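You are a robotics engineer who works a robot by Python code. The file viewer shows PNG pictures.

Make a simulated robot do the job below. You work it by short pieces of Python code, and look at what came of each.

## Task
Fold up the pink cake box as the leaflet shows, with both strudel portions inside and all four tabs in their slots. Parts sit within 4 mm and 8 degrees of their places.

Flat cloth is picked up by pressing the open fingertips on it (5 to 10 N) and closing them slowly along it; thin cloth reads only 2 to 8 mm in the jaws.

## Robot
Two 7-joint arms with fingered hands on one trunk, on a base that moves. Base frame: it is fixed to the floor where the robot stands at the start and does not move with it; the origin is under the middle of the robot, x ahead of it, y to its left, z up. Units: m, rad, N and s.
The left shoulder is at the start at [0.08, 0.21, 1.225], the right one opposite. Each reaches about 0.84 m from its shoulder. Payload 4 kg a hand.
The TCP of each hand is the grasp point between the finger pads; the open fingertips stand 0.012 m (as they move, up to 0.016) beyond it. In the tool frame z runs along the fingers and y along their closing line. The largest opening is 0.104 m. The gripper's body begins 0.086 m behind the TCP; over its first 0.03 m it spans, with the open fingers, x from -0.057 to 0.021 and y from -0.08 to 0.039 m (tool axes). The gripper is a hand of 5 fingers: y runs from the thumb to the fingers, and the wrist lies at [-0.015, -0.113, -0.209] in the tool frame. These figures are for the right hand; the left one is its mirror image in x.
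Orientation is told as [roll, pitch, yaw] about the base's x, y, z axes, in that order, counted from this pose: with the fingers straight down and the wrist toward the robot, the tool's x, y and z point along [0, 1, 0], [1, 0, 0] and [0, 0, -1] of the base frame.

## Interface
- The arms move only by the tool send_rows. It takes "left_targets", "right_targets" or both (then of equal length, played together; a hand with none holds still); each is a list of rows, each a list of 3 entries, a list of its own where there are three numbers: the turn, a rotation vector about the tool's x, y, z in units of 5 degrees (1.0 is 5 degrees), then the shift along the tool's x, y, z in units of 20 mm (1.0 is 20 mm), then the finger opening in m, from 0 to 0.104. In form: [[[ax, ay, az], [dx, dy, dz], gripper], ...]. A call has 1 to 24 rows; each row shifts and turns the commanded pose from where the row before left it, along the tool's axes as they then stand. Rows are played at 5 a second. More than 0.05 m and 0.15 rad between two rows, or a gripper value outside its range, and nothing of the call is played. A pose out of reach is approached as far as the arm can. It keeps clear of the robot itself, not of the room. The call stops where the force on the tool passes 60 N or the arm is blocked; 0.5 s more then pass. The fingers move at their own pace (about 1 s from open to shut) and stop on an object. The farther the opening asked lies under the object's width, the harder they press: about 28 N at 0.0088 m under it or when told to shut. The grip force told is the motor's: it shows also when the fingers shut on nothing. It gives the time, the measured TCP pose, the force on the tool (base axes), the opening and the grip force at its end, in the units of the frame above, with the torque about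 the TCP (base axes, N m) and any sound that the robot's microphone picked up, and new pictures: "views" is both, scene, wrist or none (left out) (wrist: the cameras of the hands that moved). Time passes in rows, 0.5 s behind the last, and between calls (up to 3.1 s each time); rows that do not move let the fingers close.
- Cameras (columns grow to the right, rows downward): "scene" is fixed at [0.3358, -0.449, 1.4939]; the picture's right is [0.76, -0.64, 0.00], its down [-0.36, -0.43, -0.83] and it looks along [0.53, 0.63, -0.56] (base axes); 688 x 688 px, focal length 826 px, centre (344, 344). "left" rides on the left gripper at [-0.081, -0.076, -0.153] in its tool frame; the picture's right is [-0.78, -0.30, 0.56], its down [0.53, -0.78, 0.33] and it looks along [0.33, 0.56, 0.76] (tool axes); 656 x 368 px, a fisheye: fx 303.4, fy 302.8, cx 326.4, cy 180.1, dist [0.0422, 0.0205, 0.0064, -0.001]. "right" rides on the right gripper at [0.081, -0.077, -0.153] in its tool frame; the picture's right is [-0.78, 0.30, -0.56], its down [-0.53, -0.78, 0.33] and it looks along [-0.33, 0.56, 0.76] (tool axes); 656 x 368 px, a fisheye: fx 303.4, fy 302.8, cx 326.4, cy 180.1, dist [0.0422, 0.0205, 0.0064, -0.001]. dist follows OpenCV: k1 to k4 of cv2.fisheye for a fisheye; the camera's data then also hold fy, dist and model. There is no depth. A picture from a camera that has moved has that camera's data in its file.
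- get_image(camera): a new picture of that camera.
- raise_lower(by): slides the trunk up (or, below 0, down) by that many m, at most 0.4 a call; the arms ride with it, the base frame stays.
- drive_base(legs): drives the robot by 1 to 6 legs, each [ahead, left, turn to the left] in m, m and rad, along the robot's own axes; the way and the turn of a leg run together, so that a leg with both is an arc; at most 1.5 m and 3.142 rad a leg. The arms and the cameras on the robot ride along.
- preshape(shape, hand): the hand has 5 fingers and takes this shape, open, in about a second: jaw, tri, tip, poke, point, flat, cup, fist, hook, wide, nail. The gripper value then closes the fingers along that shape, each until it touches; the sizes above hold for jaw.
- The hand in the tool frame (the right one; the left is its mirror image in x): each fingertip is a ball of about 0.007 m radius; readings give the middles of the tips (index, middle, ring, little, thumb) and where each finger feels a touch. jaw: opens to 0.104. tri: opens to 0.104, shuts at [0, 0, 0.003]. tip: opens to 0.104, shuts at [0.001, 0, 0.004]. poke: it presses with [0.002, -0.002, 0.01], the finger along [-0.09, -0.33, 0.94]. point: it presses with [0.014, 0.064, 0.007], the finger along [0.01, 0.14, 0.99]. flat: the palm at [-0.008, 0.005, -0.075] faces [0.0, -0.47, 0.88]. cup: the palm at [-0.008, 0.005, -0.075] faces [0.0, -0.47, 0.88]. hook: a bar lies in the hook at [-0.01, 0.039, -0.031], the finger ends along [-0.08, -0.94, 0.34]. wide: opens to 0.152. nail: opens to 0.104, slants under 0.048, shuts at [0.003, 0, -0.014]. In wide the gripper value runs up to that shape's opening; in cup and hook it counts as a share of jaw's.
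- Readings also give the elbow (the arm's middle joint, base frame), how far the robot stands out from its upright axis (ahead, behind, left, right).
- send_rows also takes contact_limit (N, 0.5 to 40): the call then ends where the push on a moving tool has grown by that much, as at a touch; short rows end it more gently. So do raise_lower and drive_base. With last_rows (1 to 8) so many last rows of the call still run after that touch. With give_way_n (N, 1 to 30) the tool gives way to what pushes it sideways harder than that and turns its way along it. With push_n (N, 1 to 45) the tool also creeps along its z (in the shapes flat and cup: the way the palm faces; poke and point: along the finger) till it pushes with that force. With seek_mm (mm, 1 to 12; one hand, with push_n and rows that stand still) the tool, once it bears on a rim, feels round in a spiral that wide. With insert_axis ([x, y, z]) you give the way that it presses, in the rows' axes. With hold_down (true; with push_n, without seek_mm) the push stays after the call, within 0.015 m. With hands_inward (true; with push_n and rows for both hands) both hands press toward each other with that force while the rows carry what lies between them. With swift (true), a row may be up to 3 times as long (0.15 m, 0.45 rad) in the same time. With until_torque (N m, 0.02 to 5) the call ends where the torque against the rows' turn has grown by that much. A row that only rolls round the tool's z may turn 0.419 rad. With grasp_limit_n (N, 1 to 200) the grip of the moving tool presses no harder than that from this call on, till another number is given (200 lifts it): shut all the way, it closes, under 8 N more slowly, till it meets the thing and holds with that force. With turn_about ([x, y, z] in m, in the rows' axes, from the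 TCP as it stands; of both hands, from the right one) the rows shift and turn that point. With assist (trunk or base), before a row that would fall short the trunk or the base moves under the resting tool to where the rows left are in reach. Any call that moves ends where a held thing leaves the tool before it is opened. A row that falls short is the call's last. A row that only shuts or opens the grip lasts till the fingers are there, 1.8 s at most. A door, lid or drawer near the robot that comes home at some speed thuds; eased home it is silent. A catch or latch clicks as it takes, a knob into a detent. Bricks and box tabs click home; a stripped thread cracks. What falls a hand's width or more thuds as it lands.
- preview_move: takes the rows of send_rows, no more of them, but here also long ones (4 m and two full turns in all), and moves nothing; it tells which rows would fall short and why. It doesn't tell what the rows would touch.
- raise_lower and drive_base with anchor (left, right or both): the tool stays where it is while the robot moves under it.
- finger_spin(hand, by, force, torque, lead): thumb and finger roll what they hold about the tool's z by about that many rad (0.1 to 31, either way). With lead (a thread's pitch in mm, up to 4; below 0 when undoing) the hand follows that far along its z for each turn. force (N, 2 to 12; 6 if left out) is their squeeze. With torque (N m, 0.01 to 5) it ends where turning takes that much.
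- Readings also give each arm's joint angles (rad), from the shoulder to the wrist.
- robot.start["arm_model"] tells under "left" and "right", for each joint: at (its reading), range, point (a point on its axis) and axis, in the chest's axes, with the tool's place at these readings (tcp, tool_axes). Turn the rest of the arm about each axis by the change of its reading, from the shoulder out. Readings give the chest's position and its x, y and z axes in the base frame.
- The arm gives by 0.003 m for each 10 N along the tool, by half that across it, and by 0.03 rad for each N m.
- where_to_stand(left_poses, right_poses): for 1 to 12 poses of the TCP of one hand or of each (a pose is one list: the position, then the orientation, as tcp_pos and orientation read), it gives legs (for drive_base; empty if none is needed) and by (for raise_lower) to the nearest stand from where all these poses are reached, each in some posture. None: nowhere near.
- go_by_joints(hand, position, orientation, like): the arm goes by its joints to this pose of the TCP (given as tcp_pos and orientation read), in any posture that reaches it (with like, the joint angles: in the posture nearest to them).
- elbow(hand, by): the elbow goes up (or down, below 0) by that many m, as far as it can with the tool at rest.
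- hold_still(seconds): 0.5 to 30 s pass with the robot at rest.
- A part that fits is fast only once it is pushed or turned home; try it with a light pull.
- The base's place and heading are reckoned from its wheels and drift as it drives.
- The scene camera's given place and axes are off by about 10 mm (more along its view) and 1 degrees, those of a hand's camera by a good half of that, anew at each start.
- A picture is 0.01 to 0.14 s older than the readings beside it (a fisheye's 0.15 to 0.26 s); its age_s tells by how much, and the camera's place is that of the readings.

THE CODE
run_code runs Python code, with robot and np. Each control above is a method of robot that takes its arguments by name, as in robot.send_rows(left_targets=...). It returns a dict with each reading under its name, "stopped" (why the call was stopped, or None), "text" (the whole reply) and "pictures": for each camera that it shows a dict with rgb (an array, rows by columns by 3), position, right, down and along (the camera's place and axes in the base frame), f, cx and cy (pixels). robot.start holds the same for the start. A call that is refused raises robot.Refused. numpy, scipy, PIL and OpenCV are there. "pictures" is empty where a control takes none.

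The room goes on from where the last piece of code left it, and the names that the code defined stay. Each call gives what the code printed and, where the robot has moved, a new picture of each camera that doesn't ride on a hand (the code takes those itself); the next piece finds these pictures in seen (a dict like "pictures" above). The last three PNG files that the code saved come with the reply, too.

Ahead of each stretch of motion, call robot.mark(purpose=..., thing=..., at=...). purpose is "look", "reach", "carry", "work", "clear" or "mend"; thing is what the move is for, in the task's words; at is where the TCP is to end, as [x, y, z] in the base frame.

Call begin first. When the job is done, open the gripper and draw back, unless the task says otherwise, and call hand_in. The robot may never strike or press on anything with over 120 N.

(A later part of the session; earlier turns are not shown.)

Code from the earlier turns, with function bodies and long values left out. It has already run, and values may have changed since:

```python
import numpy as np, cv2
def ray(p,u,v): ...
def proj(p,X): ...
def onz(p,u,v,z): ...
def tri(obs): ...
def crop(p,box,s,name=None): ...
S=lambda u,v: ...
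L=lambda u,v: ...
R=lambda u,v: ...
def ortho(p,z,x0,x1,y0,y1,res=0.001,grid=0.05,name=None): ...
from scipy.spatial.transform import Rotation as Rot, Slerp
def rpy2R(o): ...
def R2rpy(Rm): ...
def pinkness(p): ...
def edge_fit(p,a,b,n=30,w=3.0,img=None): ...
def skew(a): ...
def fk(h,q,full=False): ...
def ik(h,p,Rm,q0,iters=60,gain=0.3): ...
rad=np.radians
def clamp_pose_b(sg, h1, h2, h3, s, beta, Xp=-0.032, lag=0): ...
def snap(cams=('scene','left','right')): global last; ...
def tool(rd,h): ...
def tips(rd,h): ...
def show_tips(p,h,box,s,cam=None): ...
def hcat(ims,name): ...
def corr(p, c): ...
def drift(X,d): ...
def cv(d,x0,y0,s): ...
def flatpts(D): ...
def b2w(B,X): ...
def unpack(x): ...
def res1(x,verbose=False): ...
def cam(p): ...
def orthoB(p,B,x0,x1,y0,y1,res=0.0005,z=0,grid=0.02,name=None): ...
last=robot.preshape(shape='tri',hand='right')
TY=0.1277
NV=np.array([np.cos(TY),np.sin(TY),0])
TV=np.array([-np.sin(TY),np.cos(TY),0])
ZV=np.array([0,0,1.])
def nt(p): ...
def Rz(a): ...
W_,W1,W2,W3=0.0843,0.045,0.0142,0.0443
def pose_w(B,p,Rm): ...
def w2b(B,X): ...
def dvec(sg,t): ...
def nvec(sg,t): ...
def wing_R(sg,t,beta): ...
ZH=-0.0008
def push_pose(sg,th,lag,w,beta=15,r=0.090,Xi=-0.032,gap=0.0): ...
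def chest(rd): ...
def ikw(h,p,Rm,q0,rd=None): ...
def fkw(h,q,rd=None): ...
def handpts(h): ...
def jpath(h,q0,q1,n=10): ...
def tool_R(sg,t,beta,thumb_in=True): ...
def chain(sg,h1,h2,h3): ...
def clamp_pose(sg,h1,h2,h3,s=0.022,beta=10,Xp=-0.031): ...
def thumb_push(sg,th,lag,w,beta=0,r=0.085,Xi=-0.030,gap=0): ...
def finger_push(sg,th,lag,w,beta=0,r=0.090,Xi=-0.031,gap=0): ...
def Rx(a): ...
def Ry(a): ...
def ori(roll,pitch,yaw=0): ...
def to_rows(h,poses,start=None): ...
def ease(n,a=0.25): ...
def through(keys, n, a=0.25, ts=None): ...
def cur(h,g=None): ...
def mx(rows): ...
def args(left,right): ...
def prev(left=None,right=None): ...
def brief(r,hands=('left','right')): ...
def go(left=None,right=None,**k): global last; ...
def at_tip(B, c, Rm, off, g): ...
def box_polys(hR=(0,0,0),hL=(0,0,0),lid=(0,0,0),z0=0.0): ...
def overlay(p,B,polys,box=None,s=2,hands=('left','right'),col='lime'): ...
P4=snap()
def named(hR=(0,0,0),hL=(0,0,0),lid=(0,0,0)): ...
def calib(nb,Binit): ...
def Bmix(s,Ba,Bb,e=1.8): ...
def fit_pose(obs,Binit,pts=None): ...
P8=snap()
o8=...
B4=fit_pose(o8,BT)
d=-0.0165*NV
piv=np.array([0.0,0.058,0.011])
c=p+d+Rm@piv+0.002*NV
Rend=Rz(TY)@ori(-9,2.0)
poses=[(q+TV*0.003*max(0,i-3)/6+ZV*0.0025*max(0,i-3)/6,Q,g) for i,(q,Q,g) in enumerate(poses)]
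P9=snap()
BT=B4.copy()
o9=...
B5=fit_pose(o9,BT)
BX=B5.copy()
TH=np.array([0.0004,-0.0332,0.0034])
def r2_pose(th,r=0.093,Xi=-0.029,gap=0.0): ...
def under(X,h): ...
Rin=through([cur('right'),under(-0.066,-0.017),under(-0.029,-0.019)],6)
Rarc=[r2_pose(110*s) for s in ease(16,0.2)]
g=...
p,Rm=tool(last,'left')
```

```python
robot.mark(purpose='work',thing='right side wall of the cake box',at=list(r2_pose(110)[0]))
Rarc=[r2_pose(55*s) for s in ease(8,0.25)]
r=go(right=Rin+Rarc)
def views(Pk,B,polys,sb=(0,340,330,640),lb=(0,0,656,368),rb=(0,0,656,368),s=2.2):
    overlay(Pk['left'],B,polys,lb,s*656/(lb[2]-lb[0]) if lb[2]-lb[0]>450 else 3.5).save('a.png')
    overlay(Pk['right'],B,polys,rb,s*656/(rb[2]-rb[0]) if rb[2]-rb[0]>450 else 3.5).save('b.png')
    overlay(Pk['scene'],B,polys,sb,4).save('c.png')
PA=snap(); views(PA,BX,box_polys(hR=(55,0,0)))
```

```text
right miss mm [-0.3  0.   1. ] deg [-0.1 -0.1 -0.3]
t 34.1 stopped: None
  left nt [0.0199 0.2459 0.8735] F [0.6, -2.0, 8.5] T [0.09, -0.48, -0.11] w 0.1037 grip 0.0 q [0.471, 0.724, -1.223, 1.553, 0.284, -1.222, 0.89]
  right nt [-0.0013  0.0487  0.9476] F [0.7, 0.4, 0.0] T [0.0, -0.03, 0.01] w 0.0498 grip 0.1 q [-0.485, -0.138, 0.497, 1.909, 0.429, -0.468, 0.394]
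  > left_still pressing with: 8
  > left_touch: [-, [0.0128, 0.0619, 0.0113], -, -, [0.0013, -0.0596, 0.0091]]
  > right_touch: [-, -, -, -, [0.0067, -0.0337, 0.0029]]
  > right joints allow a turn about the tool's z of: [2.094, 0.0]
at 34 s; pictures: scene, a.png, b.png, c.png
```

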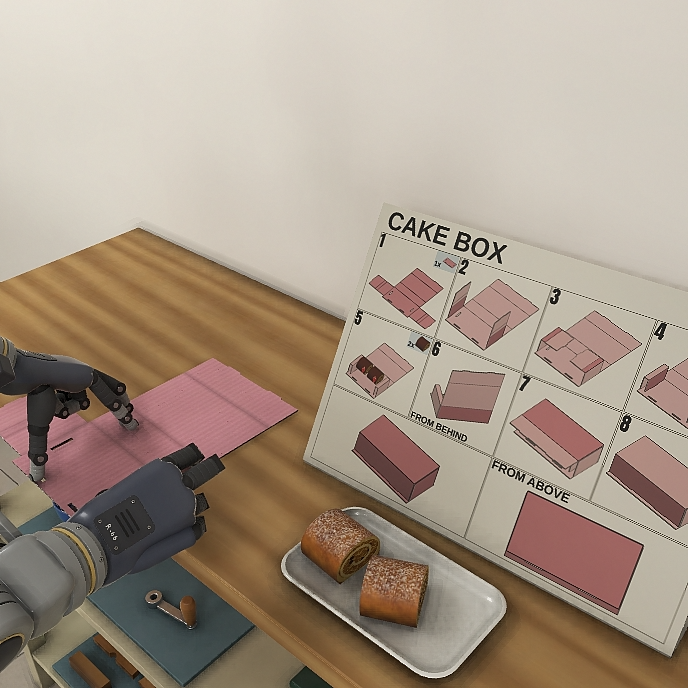

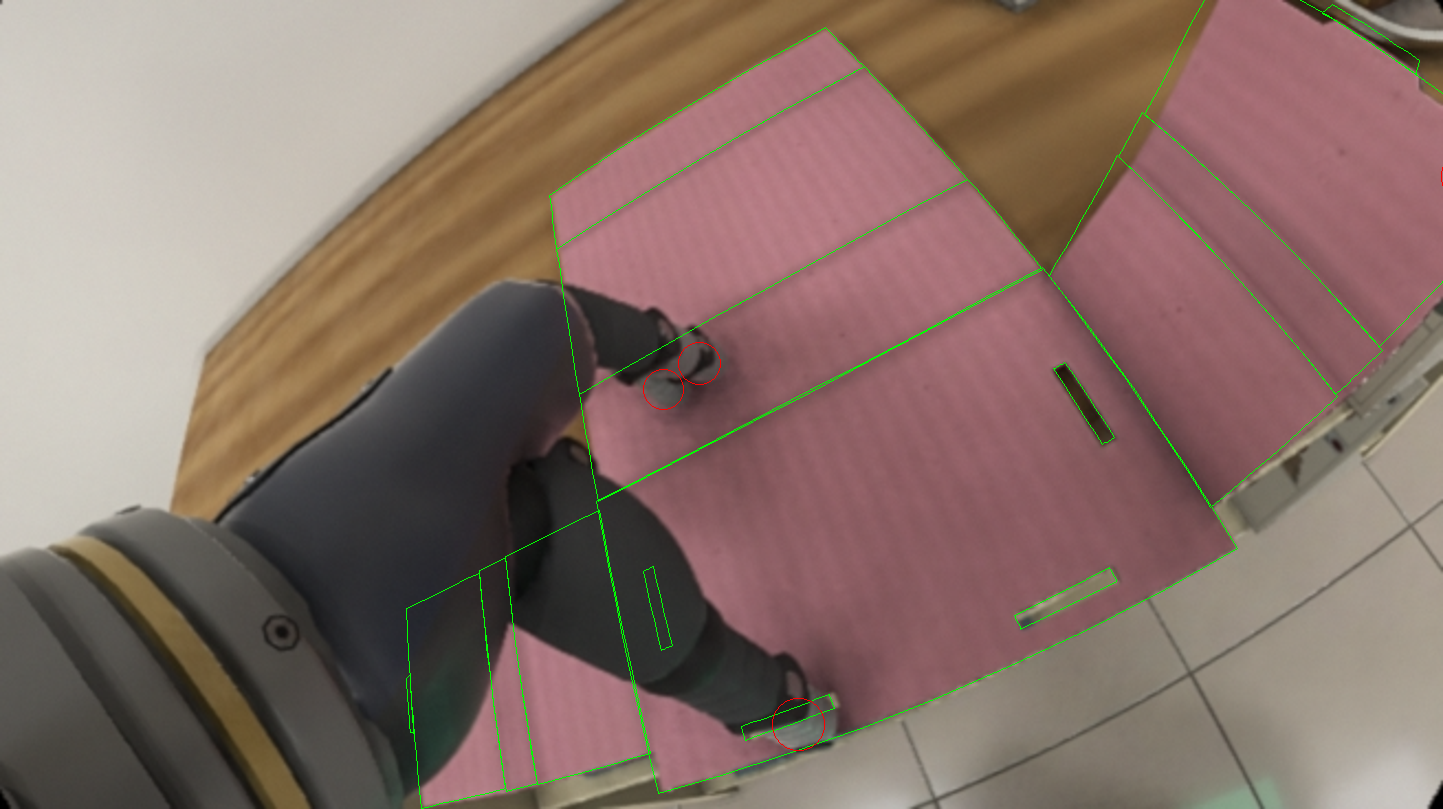

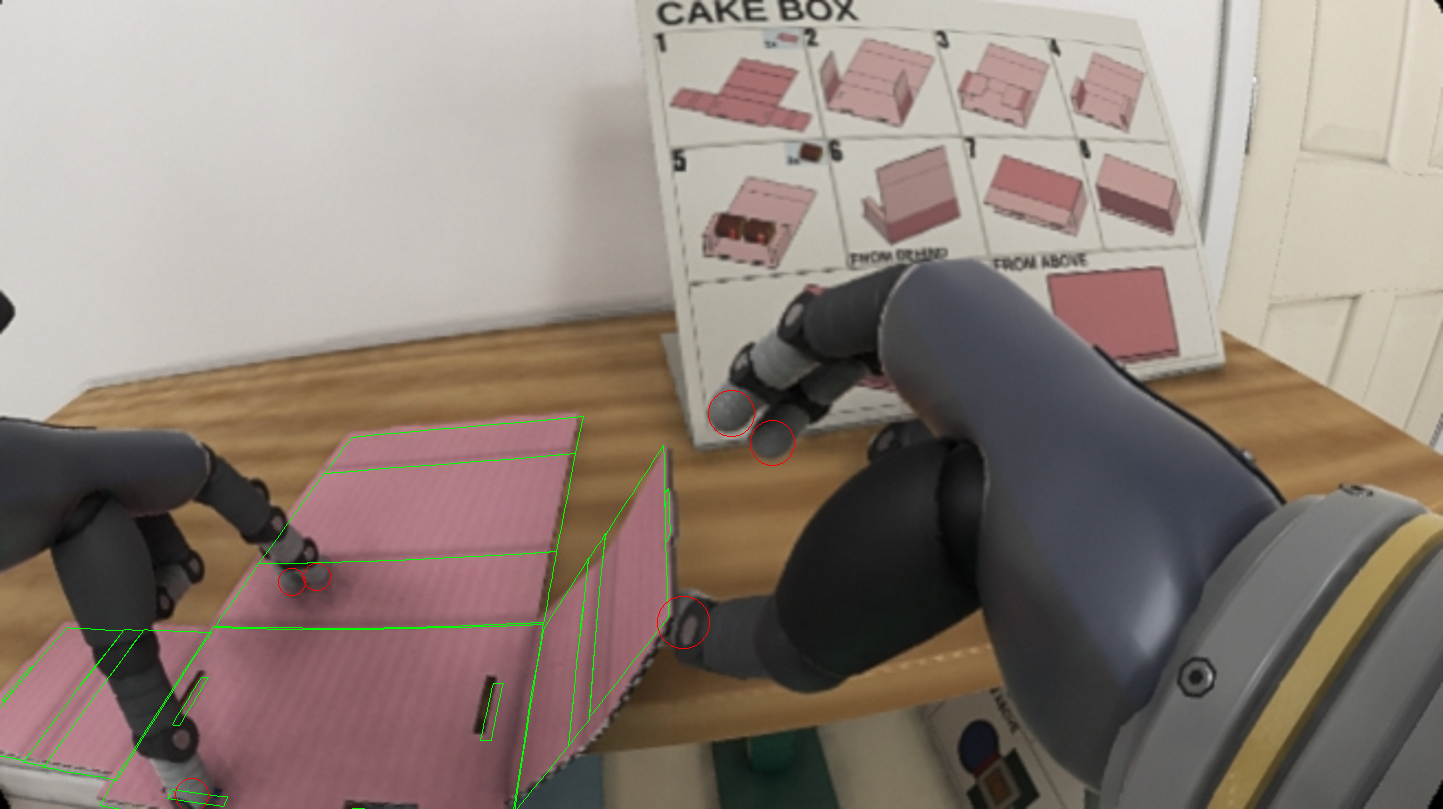

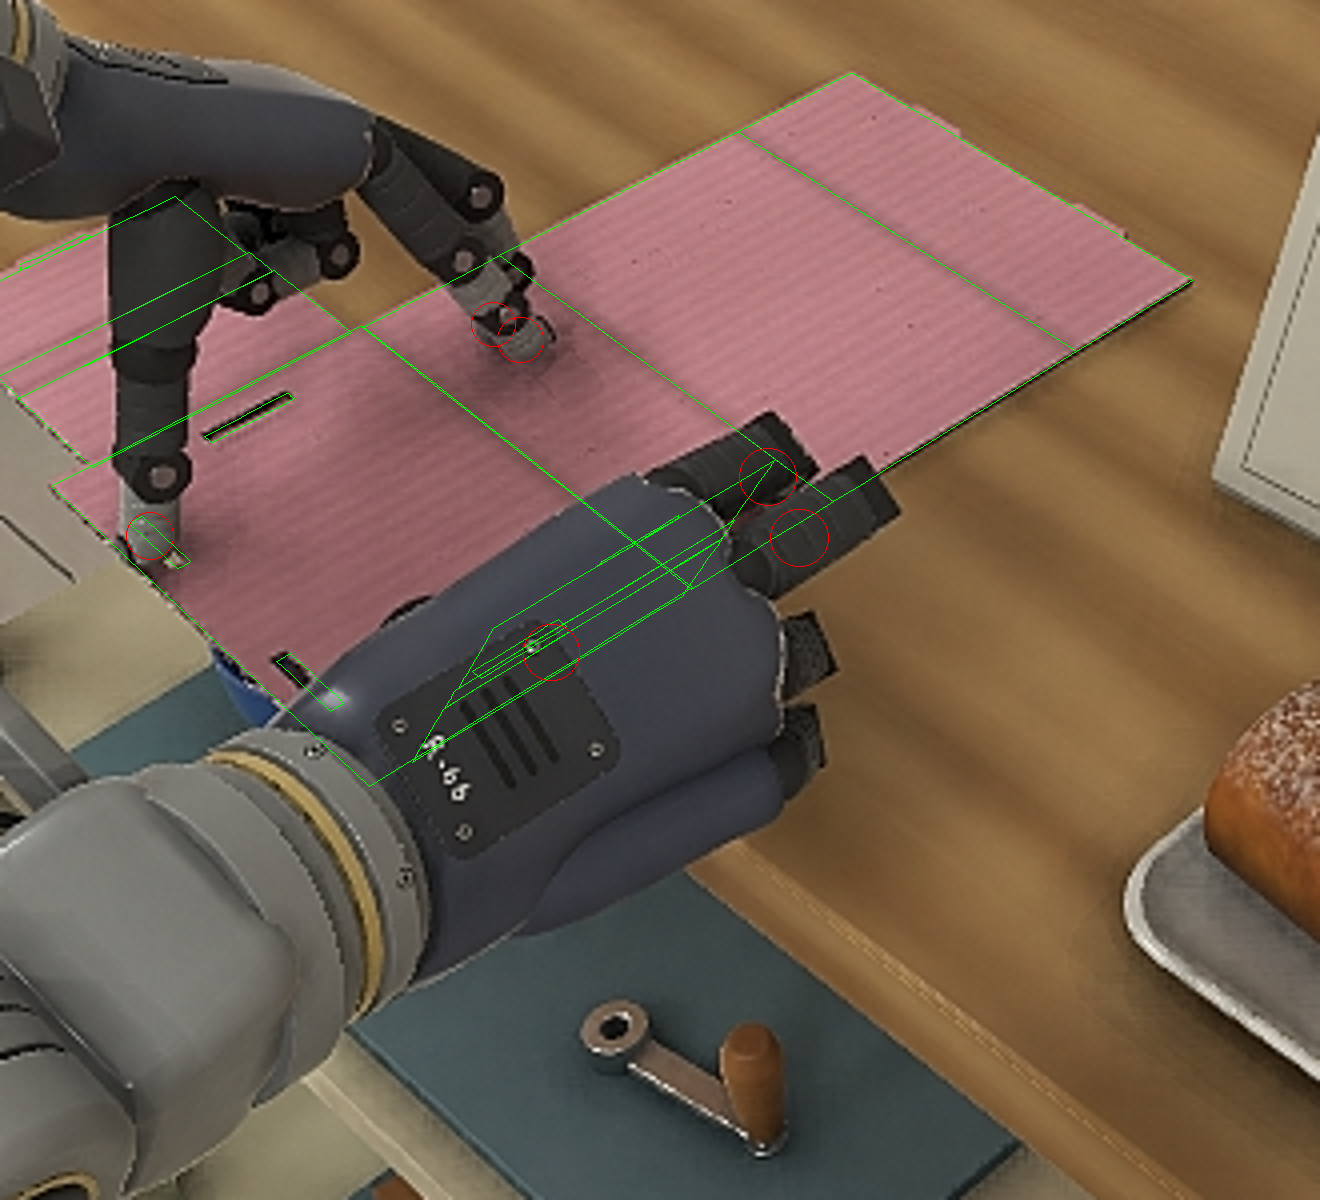

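```python
Rarc=[r2_pose(55+63*s) for s in ease(9,0.25)]
prev(right=Rarc)
r=go(right=Rarc)
PB=snap(); views(PB,BX,box_polys(hR=(112,8,5)))
```

```text
{'right_targets': (np.float64(0.0138), np.float64(0.047))}
every row is in reach
right fingertips at the last pose, as now bent (base frame): [[0.609, 0.212, 0.97], [0.61, 0.204, 0.955], [0.549, 0.166, 0.954], [0.546, 0.156, 0.947], [0.552, 0.233, 0.946]]
  right miss mm [-1.3 -1.8  0.3] deg [ 0.3 -0.1  0.2]
t 36.5 stopped: None
  left nt [0.0197 0.2458 0.8736] F [0.0, -1.7, 8.0] T [0.15, -0.53, -0.11] w 0.1037 grip 0.0 q [0.469, 0.723, -1.222, 1.553, 0.281, -1.223, 0.892]
  right nt [0.0018 0.1415 0.9569] F [0.3, 0.8, 0.1] T [0.01, -0.01, -0.02] w 0.0499 grip 0.0 q [-0.497, -0.091, 0.272, 1.826, 0.187, -0.333, 0.941]
  > left_still pressing with: 8
  > left_touch: [-, [0.0131, 0.0622, 0.012], -, -, -]
  > right_touch: [-, -, -, -, [0.0012, -0.0369, 0.0118]]
  > right joints allow a turn about the tool's z of: [2.618, 0.0]
at 36 s; pictures: scene, a.png, b.png, c.png
```

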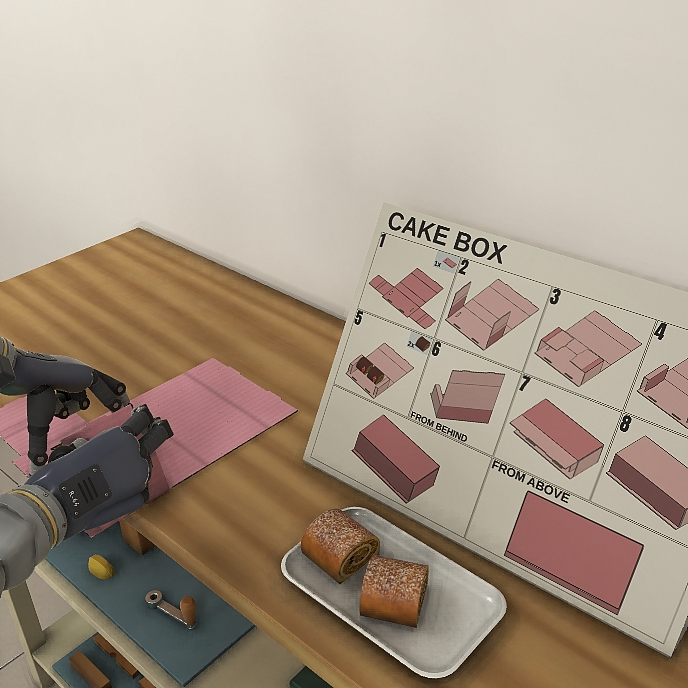

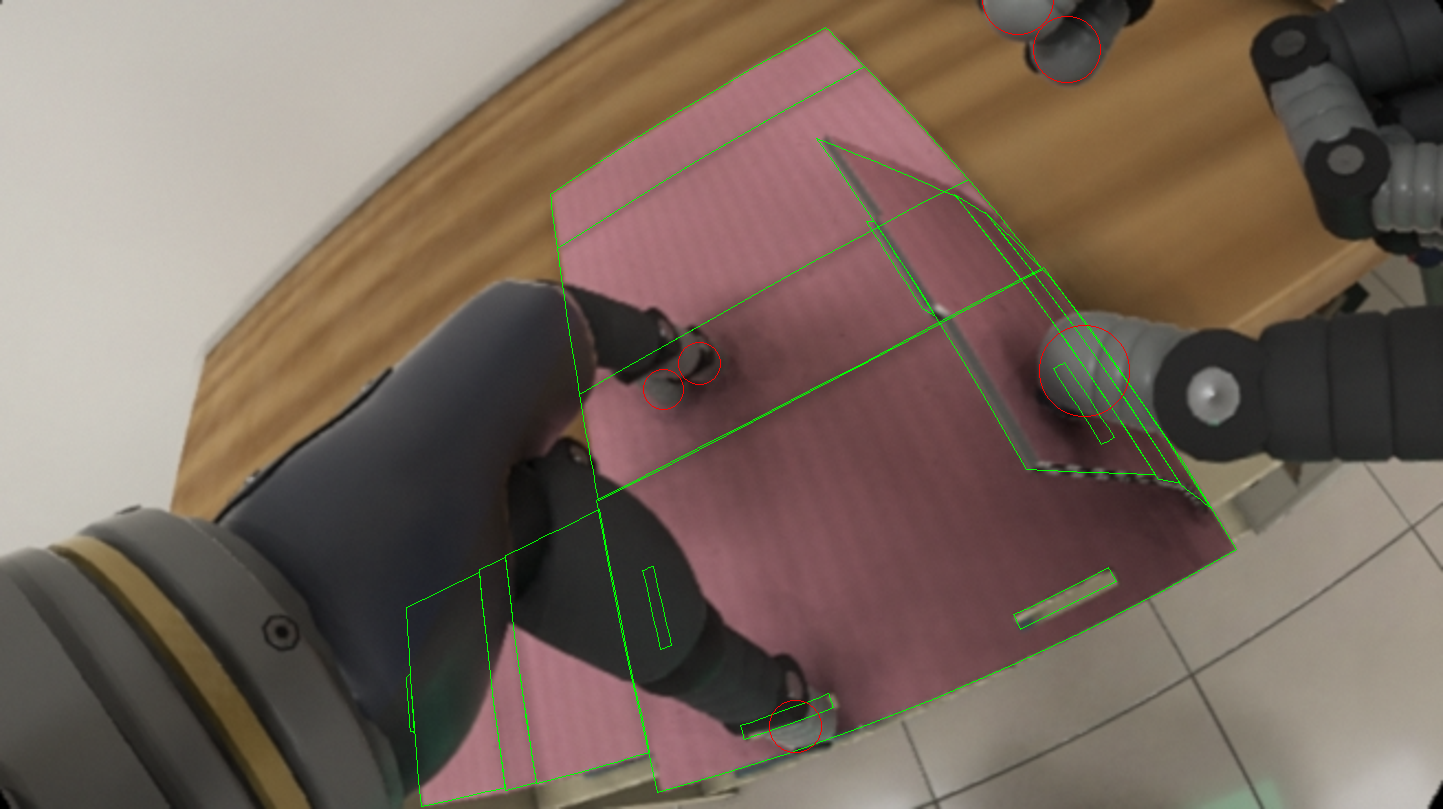

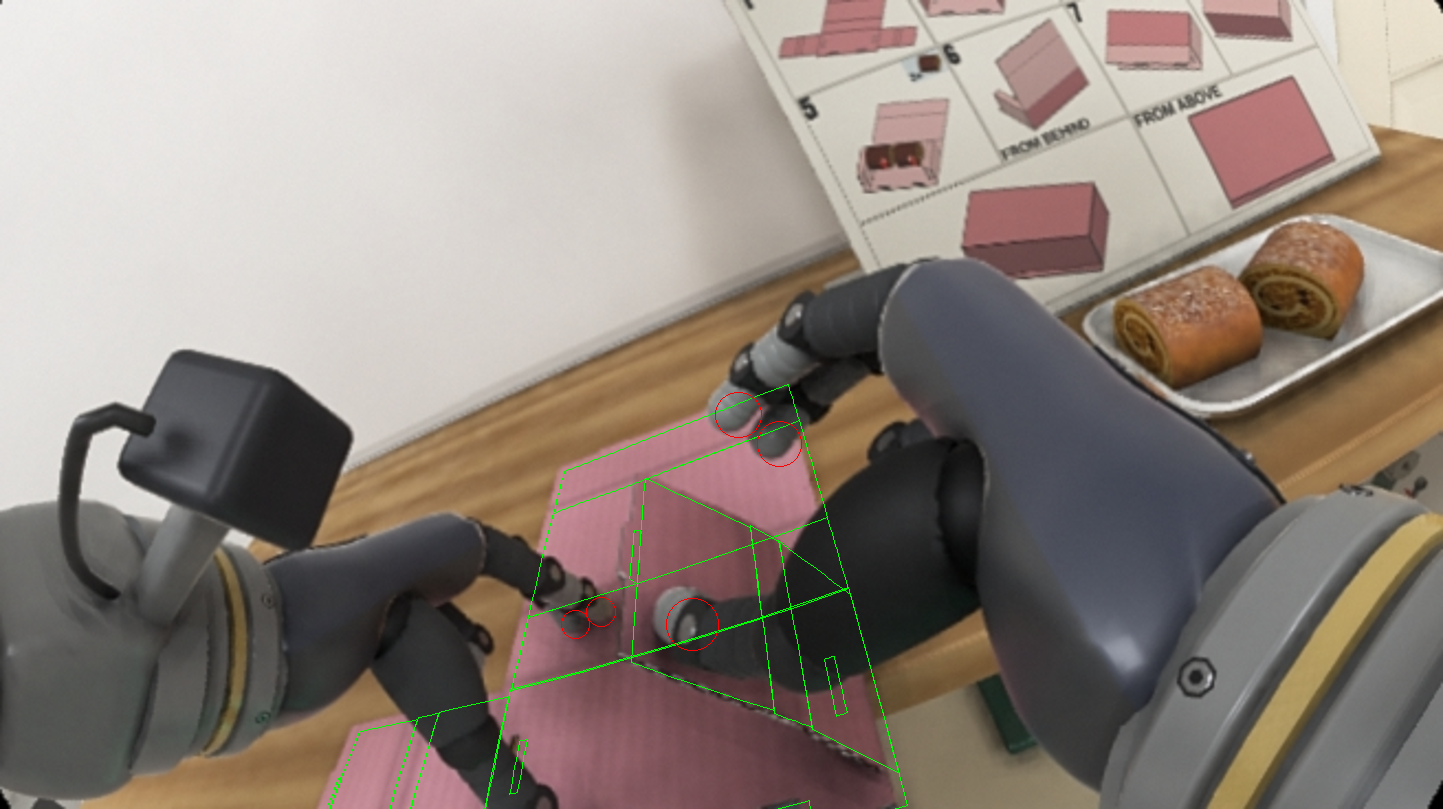

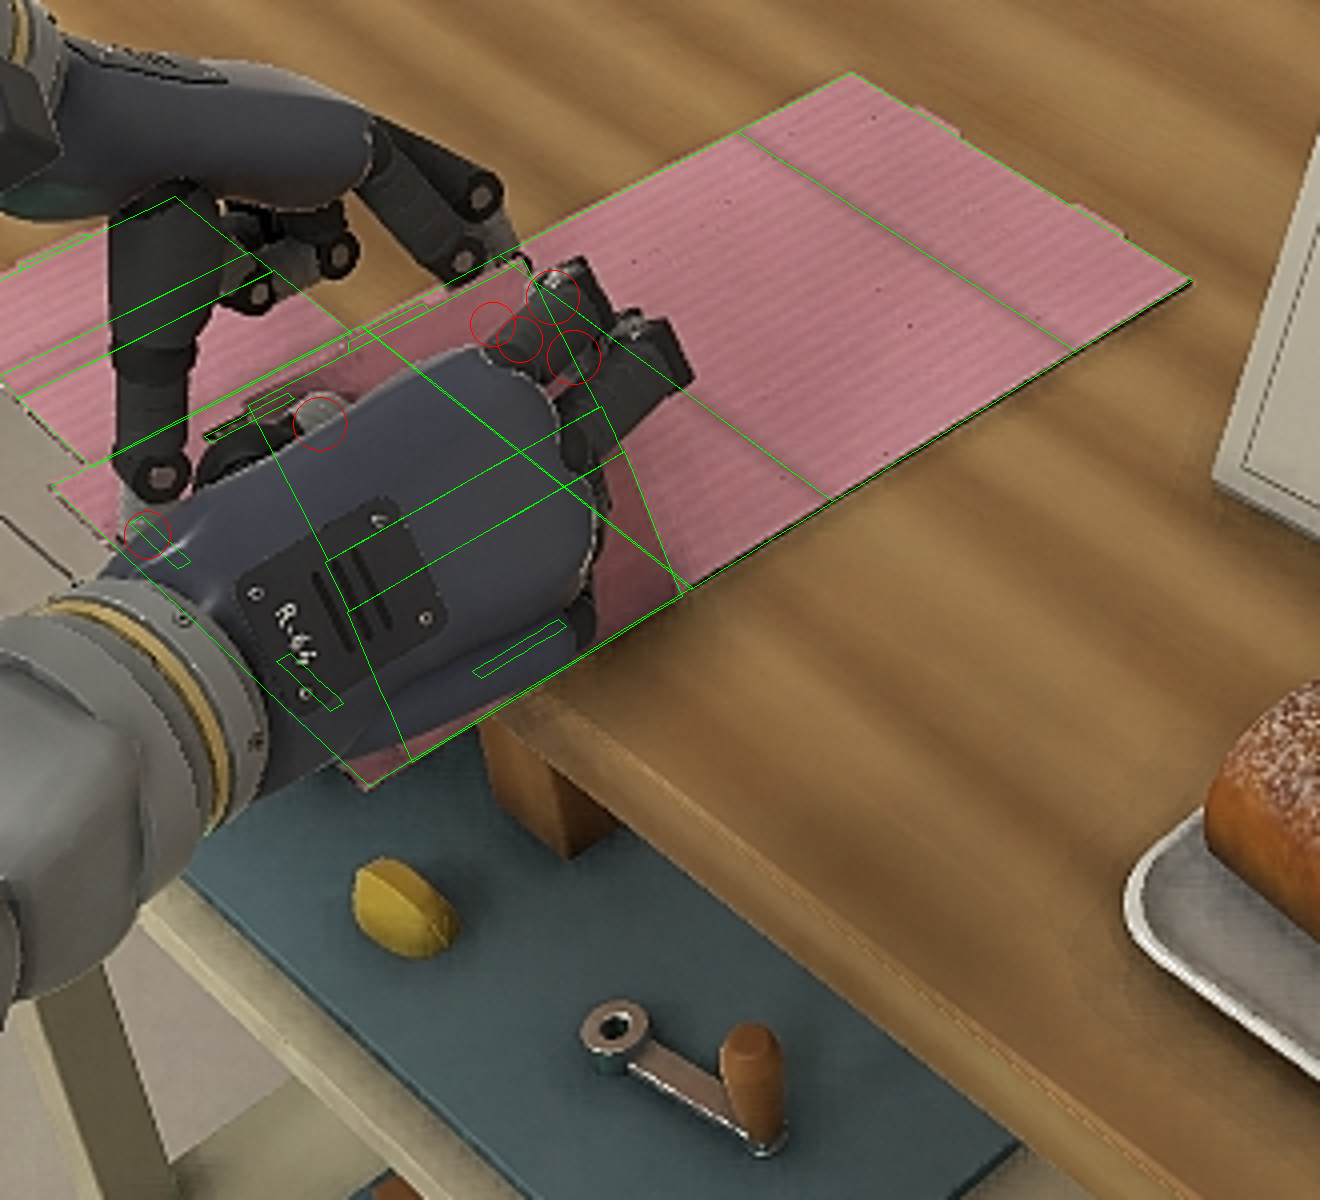

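```python
Rstage=(*pose_w(BX,[0.035,-0.135,0.175],ori(18,12)),0.104)
robot.mark(purpose='clear',thing='right side wall of the cake box',at=list(Rstage[0]))
k=[cur('right'),r2_pose(96,r=0.096,Xi=-0.031),at_tip(BX,[-0.036,-0.122,0.112],ori(42,28),TH,0.05),Rstage]
poses=through(k,11); prev(right=poses); r=go(right=poses)
PC=snap(); views(PC,BX,box_polys(hR=(92,0,0)))
# finger joints of the left hand at 20 mm opening, in its tool frame
p=P4['scene']; t,Rm=tool(p['read'],'left'); c=cam(p)
for nm,u,x in [('thumb tip',(420,610),0),('IP',(345,540),0),('MCP',(225,390),0),('CMC',(215,130),0),('idx tip',(600,500),-0.009),('DIP',(615,405),-0.009),('PIP',(605,260),-0.009),('MCP',(490,70),-0.011),('ring PIP',(420,258),0.027),('ring DIP',(315,322),0.026)]:
    d=Rm.T@ray(c,140+u[0]/8,300+u[1]/8); o=Rm.T@(c['position']-t); print(nm,((o+d*(x-o[0])/d[0])*1000).round(1))
```

```text
{'right_targets': (np.float64(0.0203), np.float64(0.096))}
every row is in reach
right fingertips at the last pose, as now bent (base frame): [[0.657, 0.166, 1.041], [0.658, 0.15, 1.036], [0.611, 0.115, 1.078], [0.61, 0.102, 1.08], [0.594, 0.156, 1.027]]
  right miss mm [0.5 0.4 0.1] deg [-0.3  0.4 -0.2]
t 39.2 stopped: None
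  left nt [0.0208 0.2461 0.8736] F [0.5, -2.6, 8.1] T [0.08, -0.45, -0.08] w 0.1032 grip 0.0 q [0.469, 0.721, -1.222, 1.555, 0.281, -1.223, 0.89]
  right nt [0.0394 0.0743 1.0365] F [-0.5, 0.3, -0.3] T [-0.02, -0.03, 0.01] w 0.1028 grip 0.0 q [-0.351, 0.632, 0.372, 1.824, 0.002, -1.55, 0.124]
  > left_still pressing with: 8
  > left_touch: [-, [0.0121, 0.0619, 0.0115], -, -, -]
  > right joints allow a turn about the tool's z of: [3.142, -3.491]
thumb tip [  0.  -17.5   5.1]
IP [  0.  -25.2 -13.3]
MCP [  0.  -34.5 -47.2]
CMC [  0.  -17.6 -84.3]
idx tip [-9.  16.8  4.5]
DIP [-9.  26.6 -7.8]
PIP [ -9.   35.5 -30.2]
MCP [-11.   27.  -70.7]
ring PIP [ 27.   26.9 -32.4]
ring DIP [ 26.    2.5 -34.7]
at 39 s; pictures: scene, a.png, b.png, c.png
```

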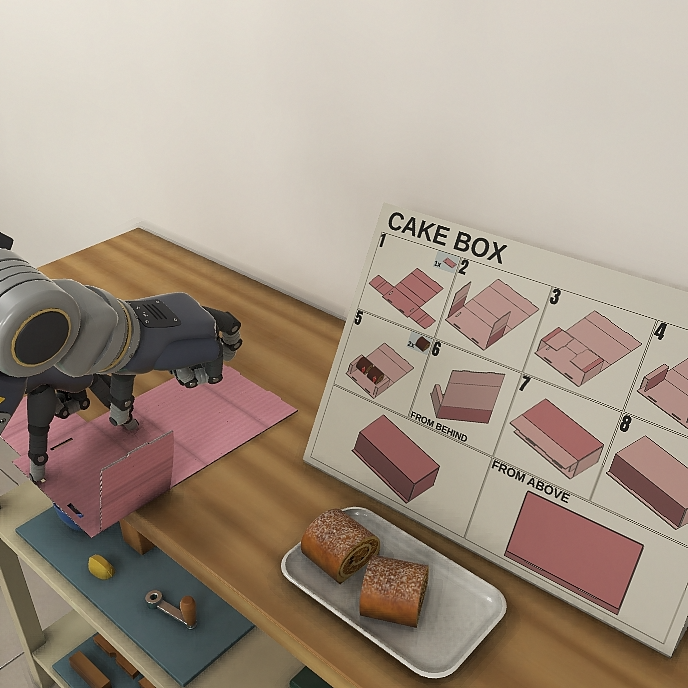

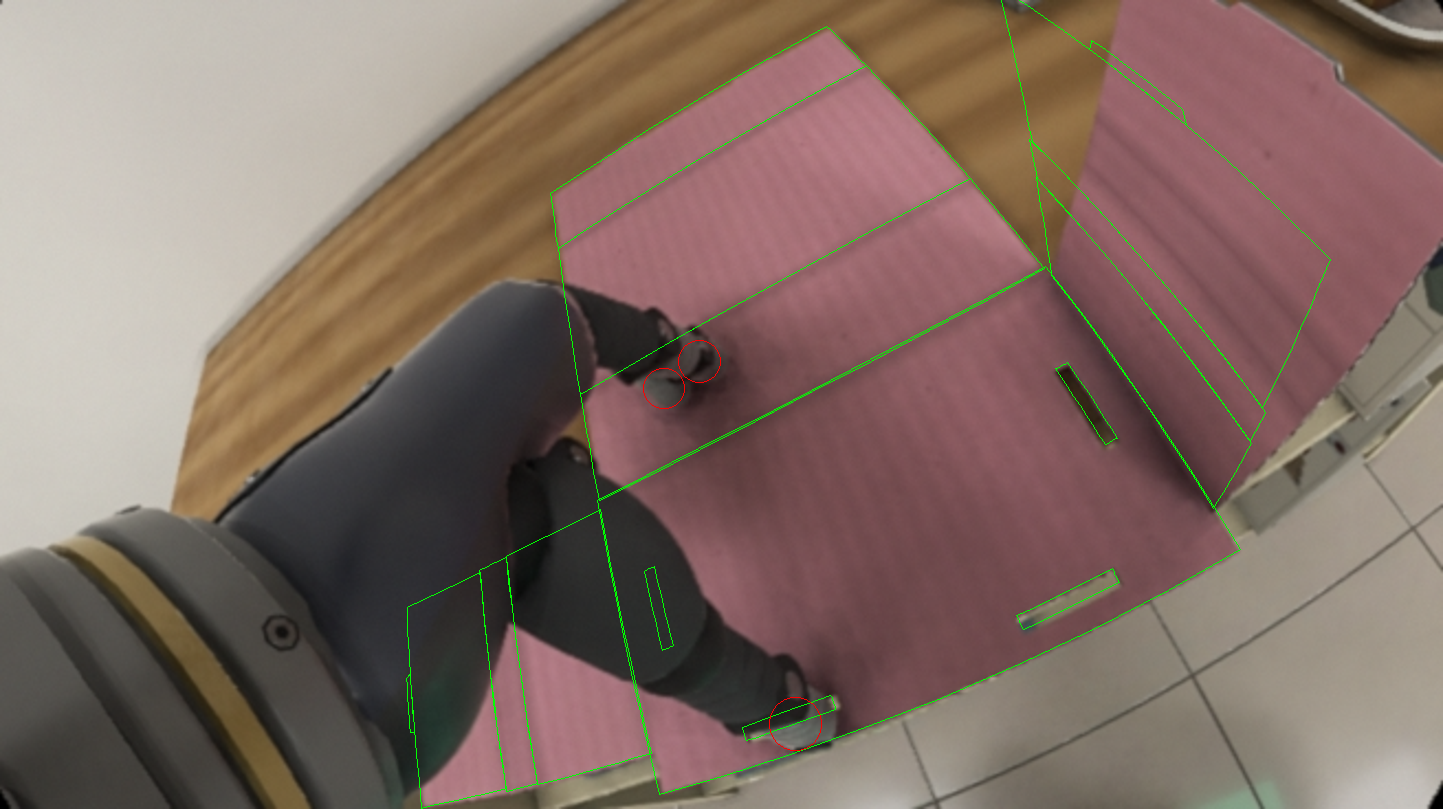

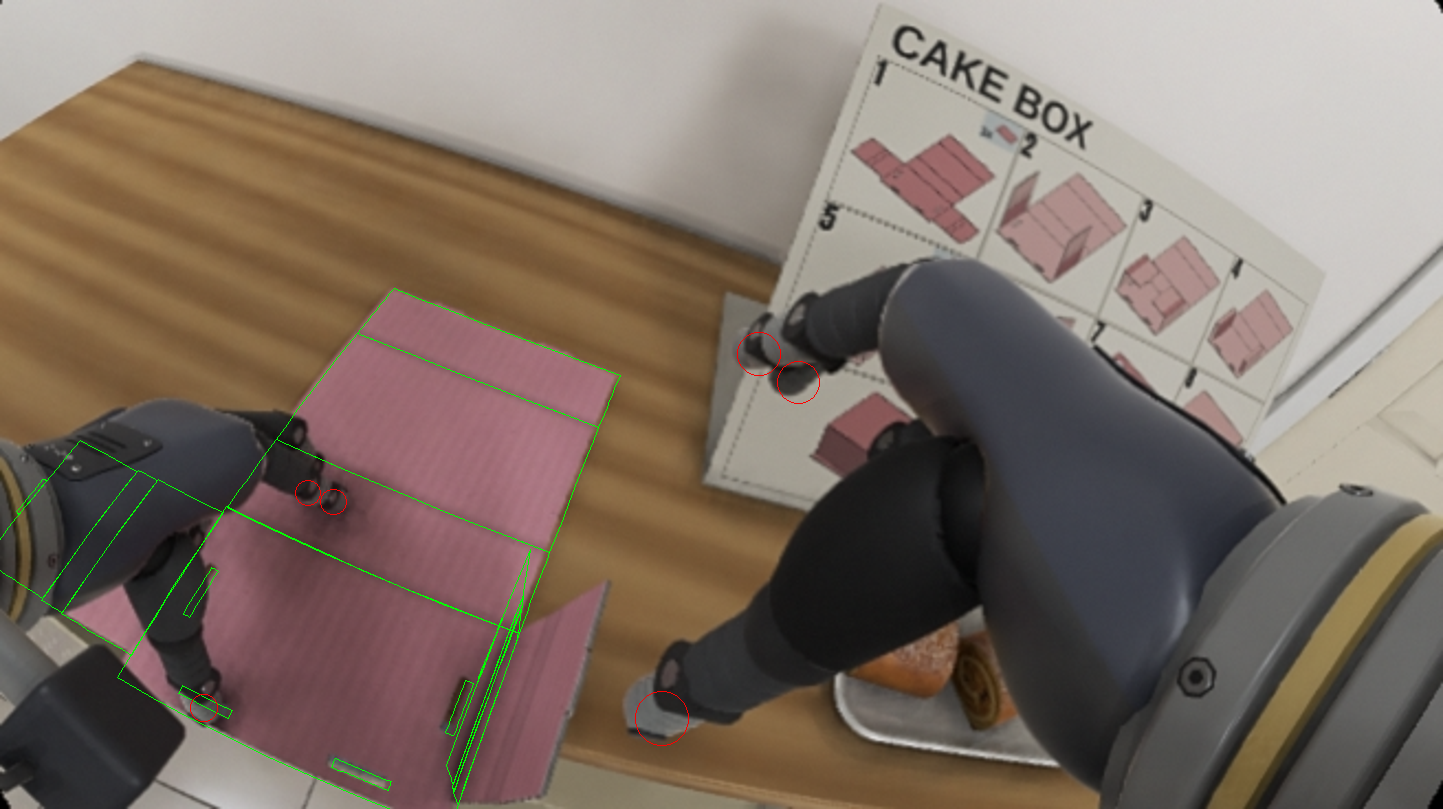

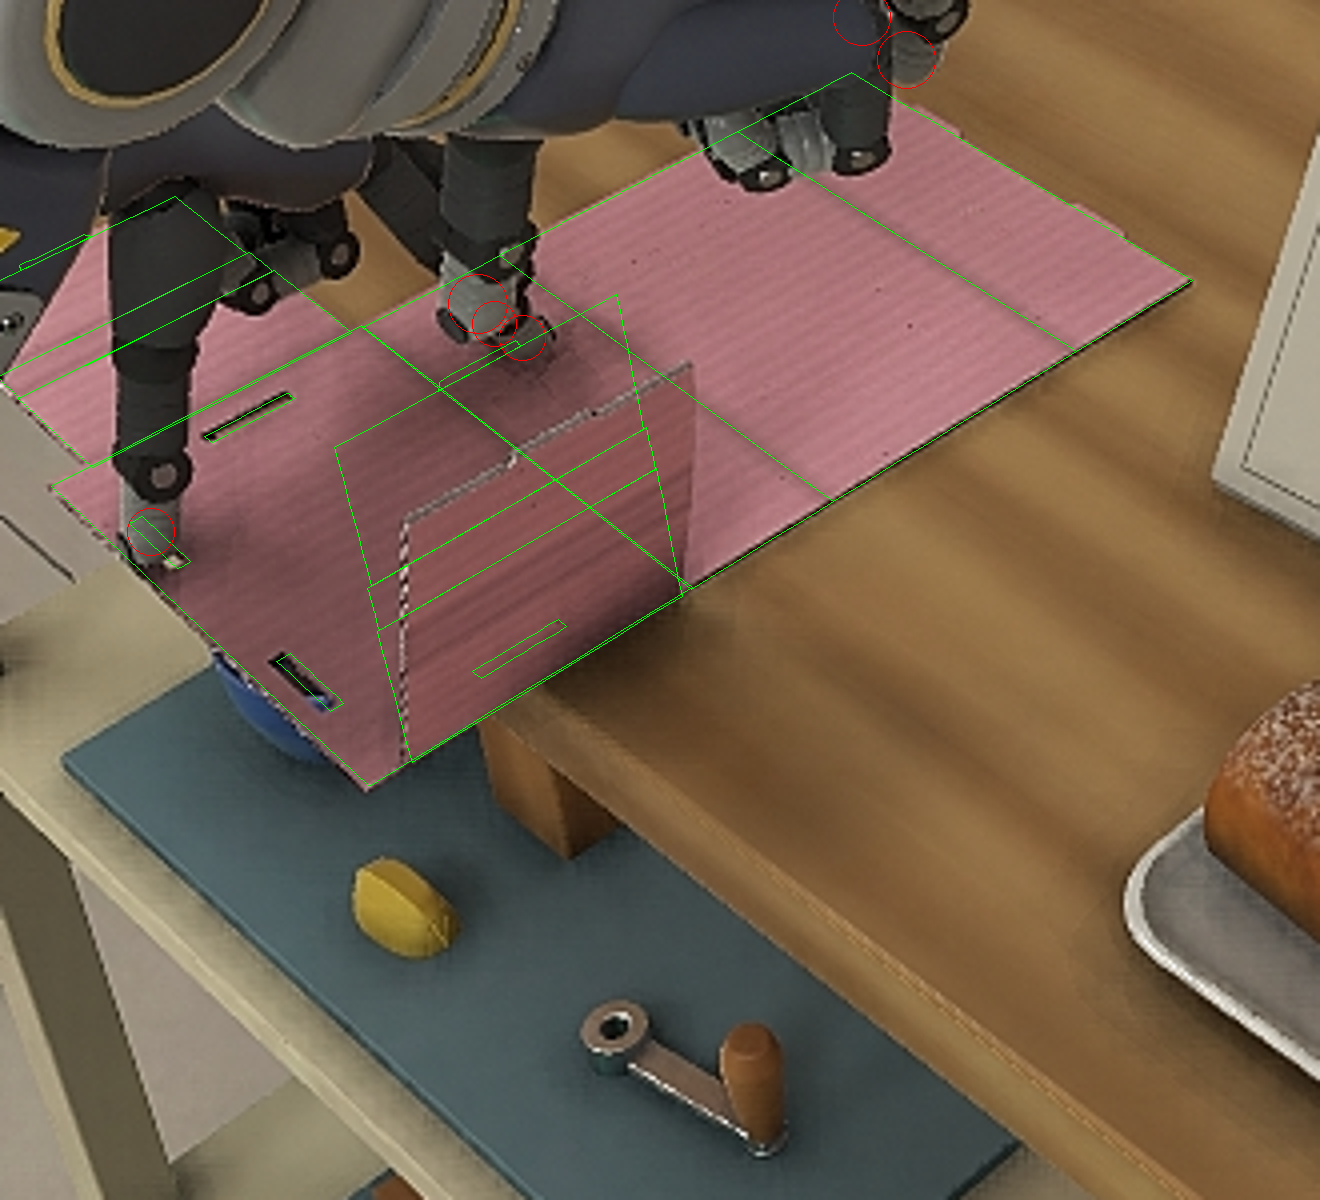

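```python
hcat([crop(PA['right'],(215,190,330,368),6),crop(PB['right'],(270,200,420,368),6)],'a.png')
hcat([crop(PA['left'],(460,0,656,250),4),crop(PB['left'],(360,50,570,250),4)],'b.png')
hcat([crop(PC['left'],(460,0,656,250),4),crop(PC['scene'],(80,420,190,540),7)],'c.png')
```

```text
at 39 s; pictures: a.png, b.png, c.png
```

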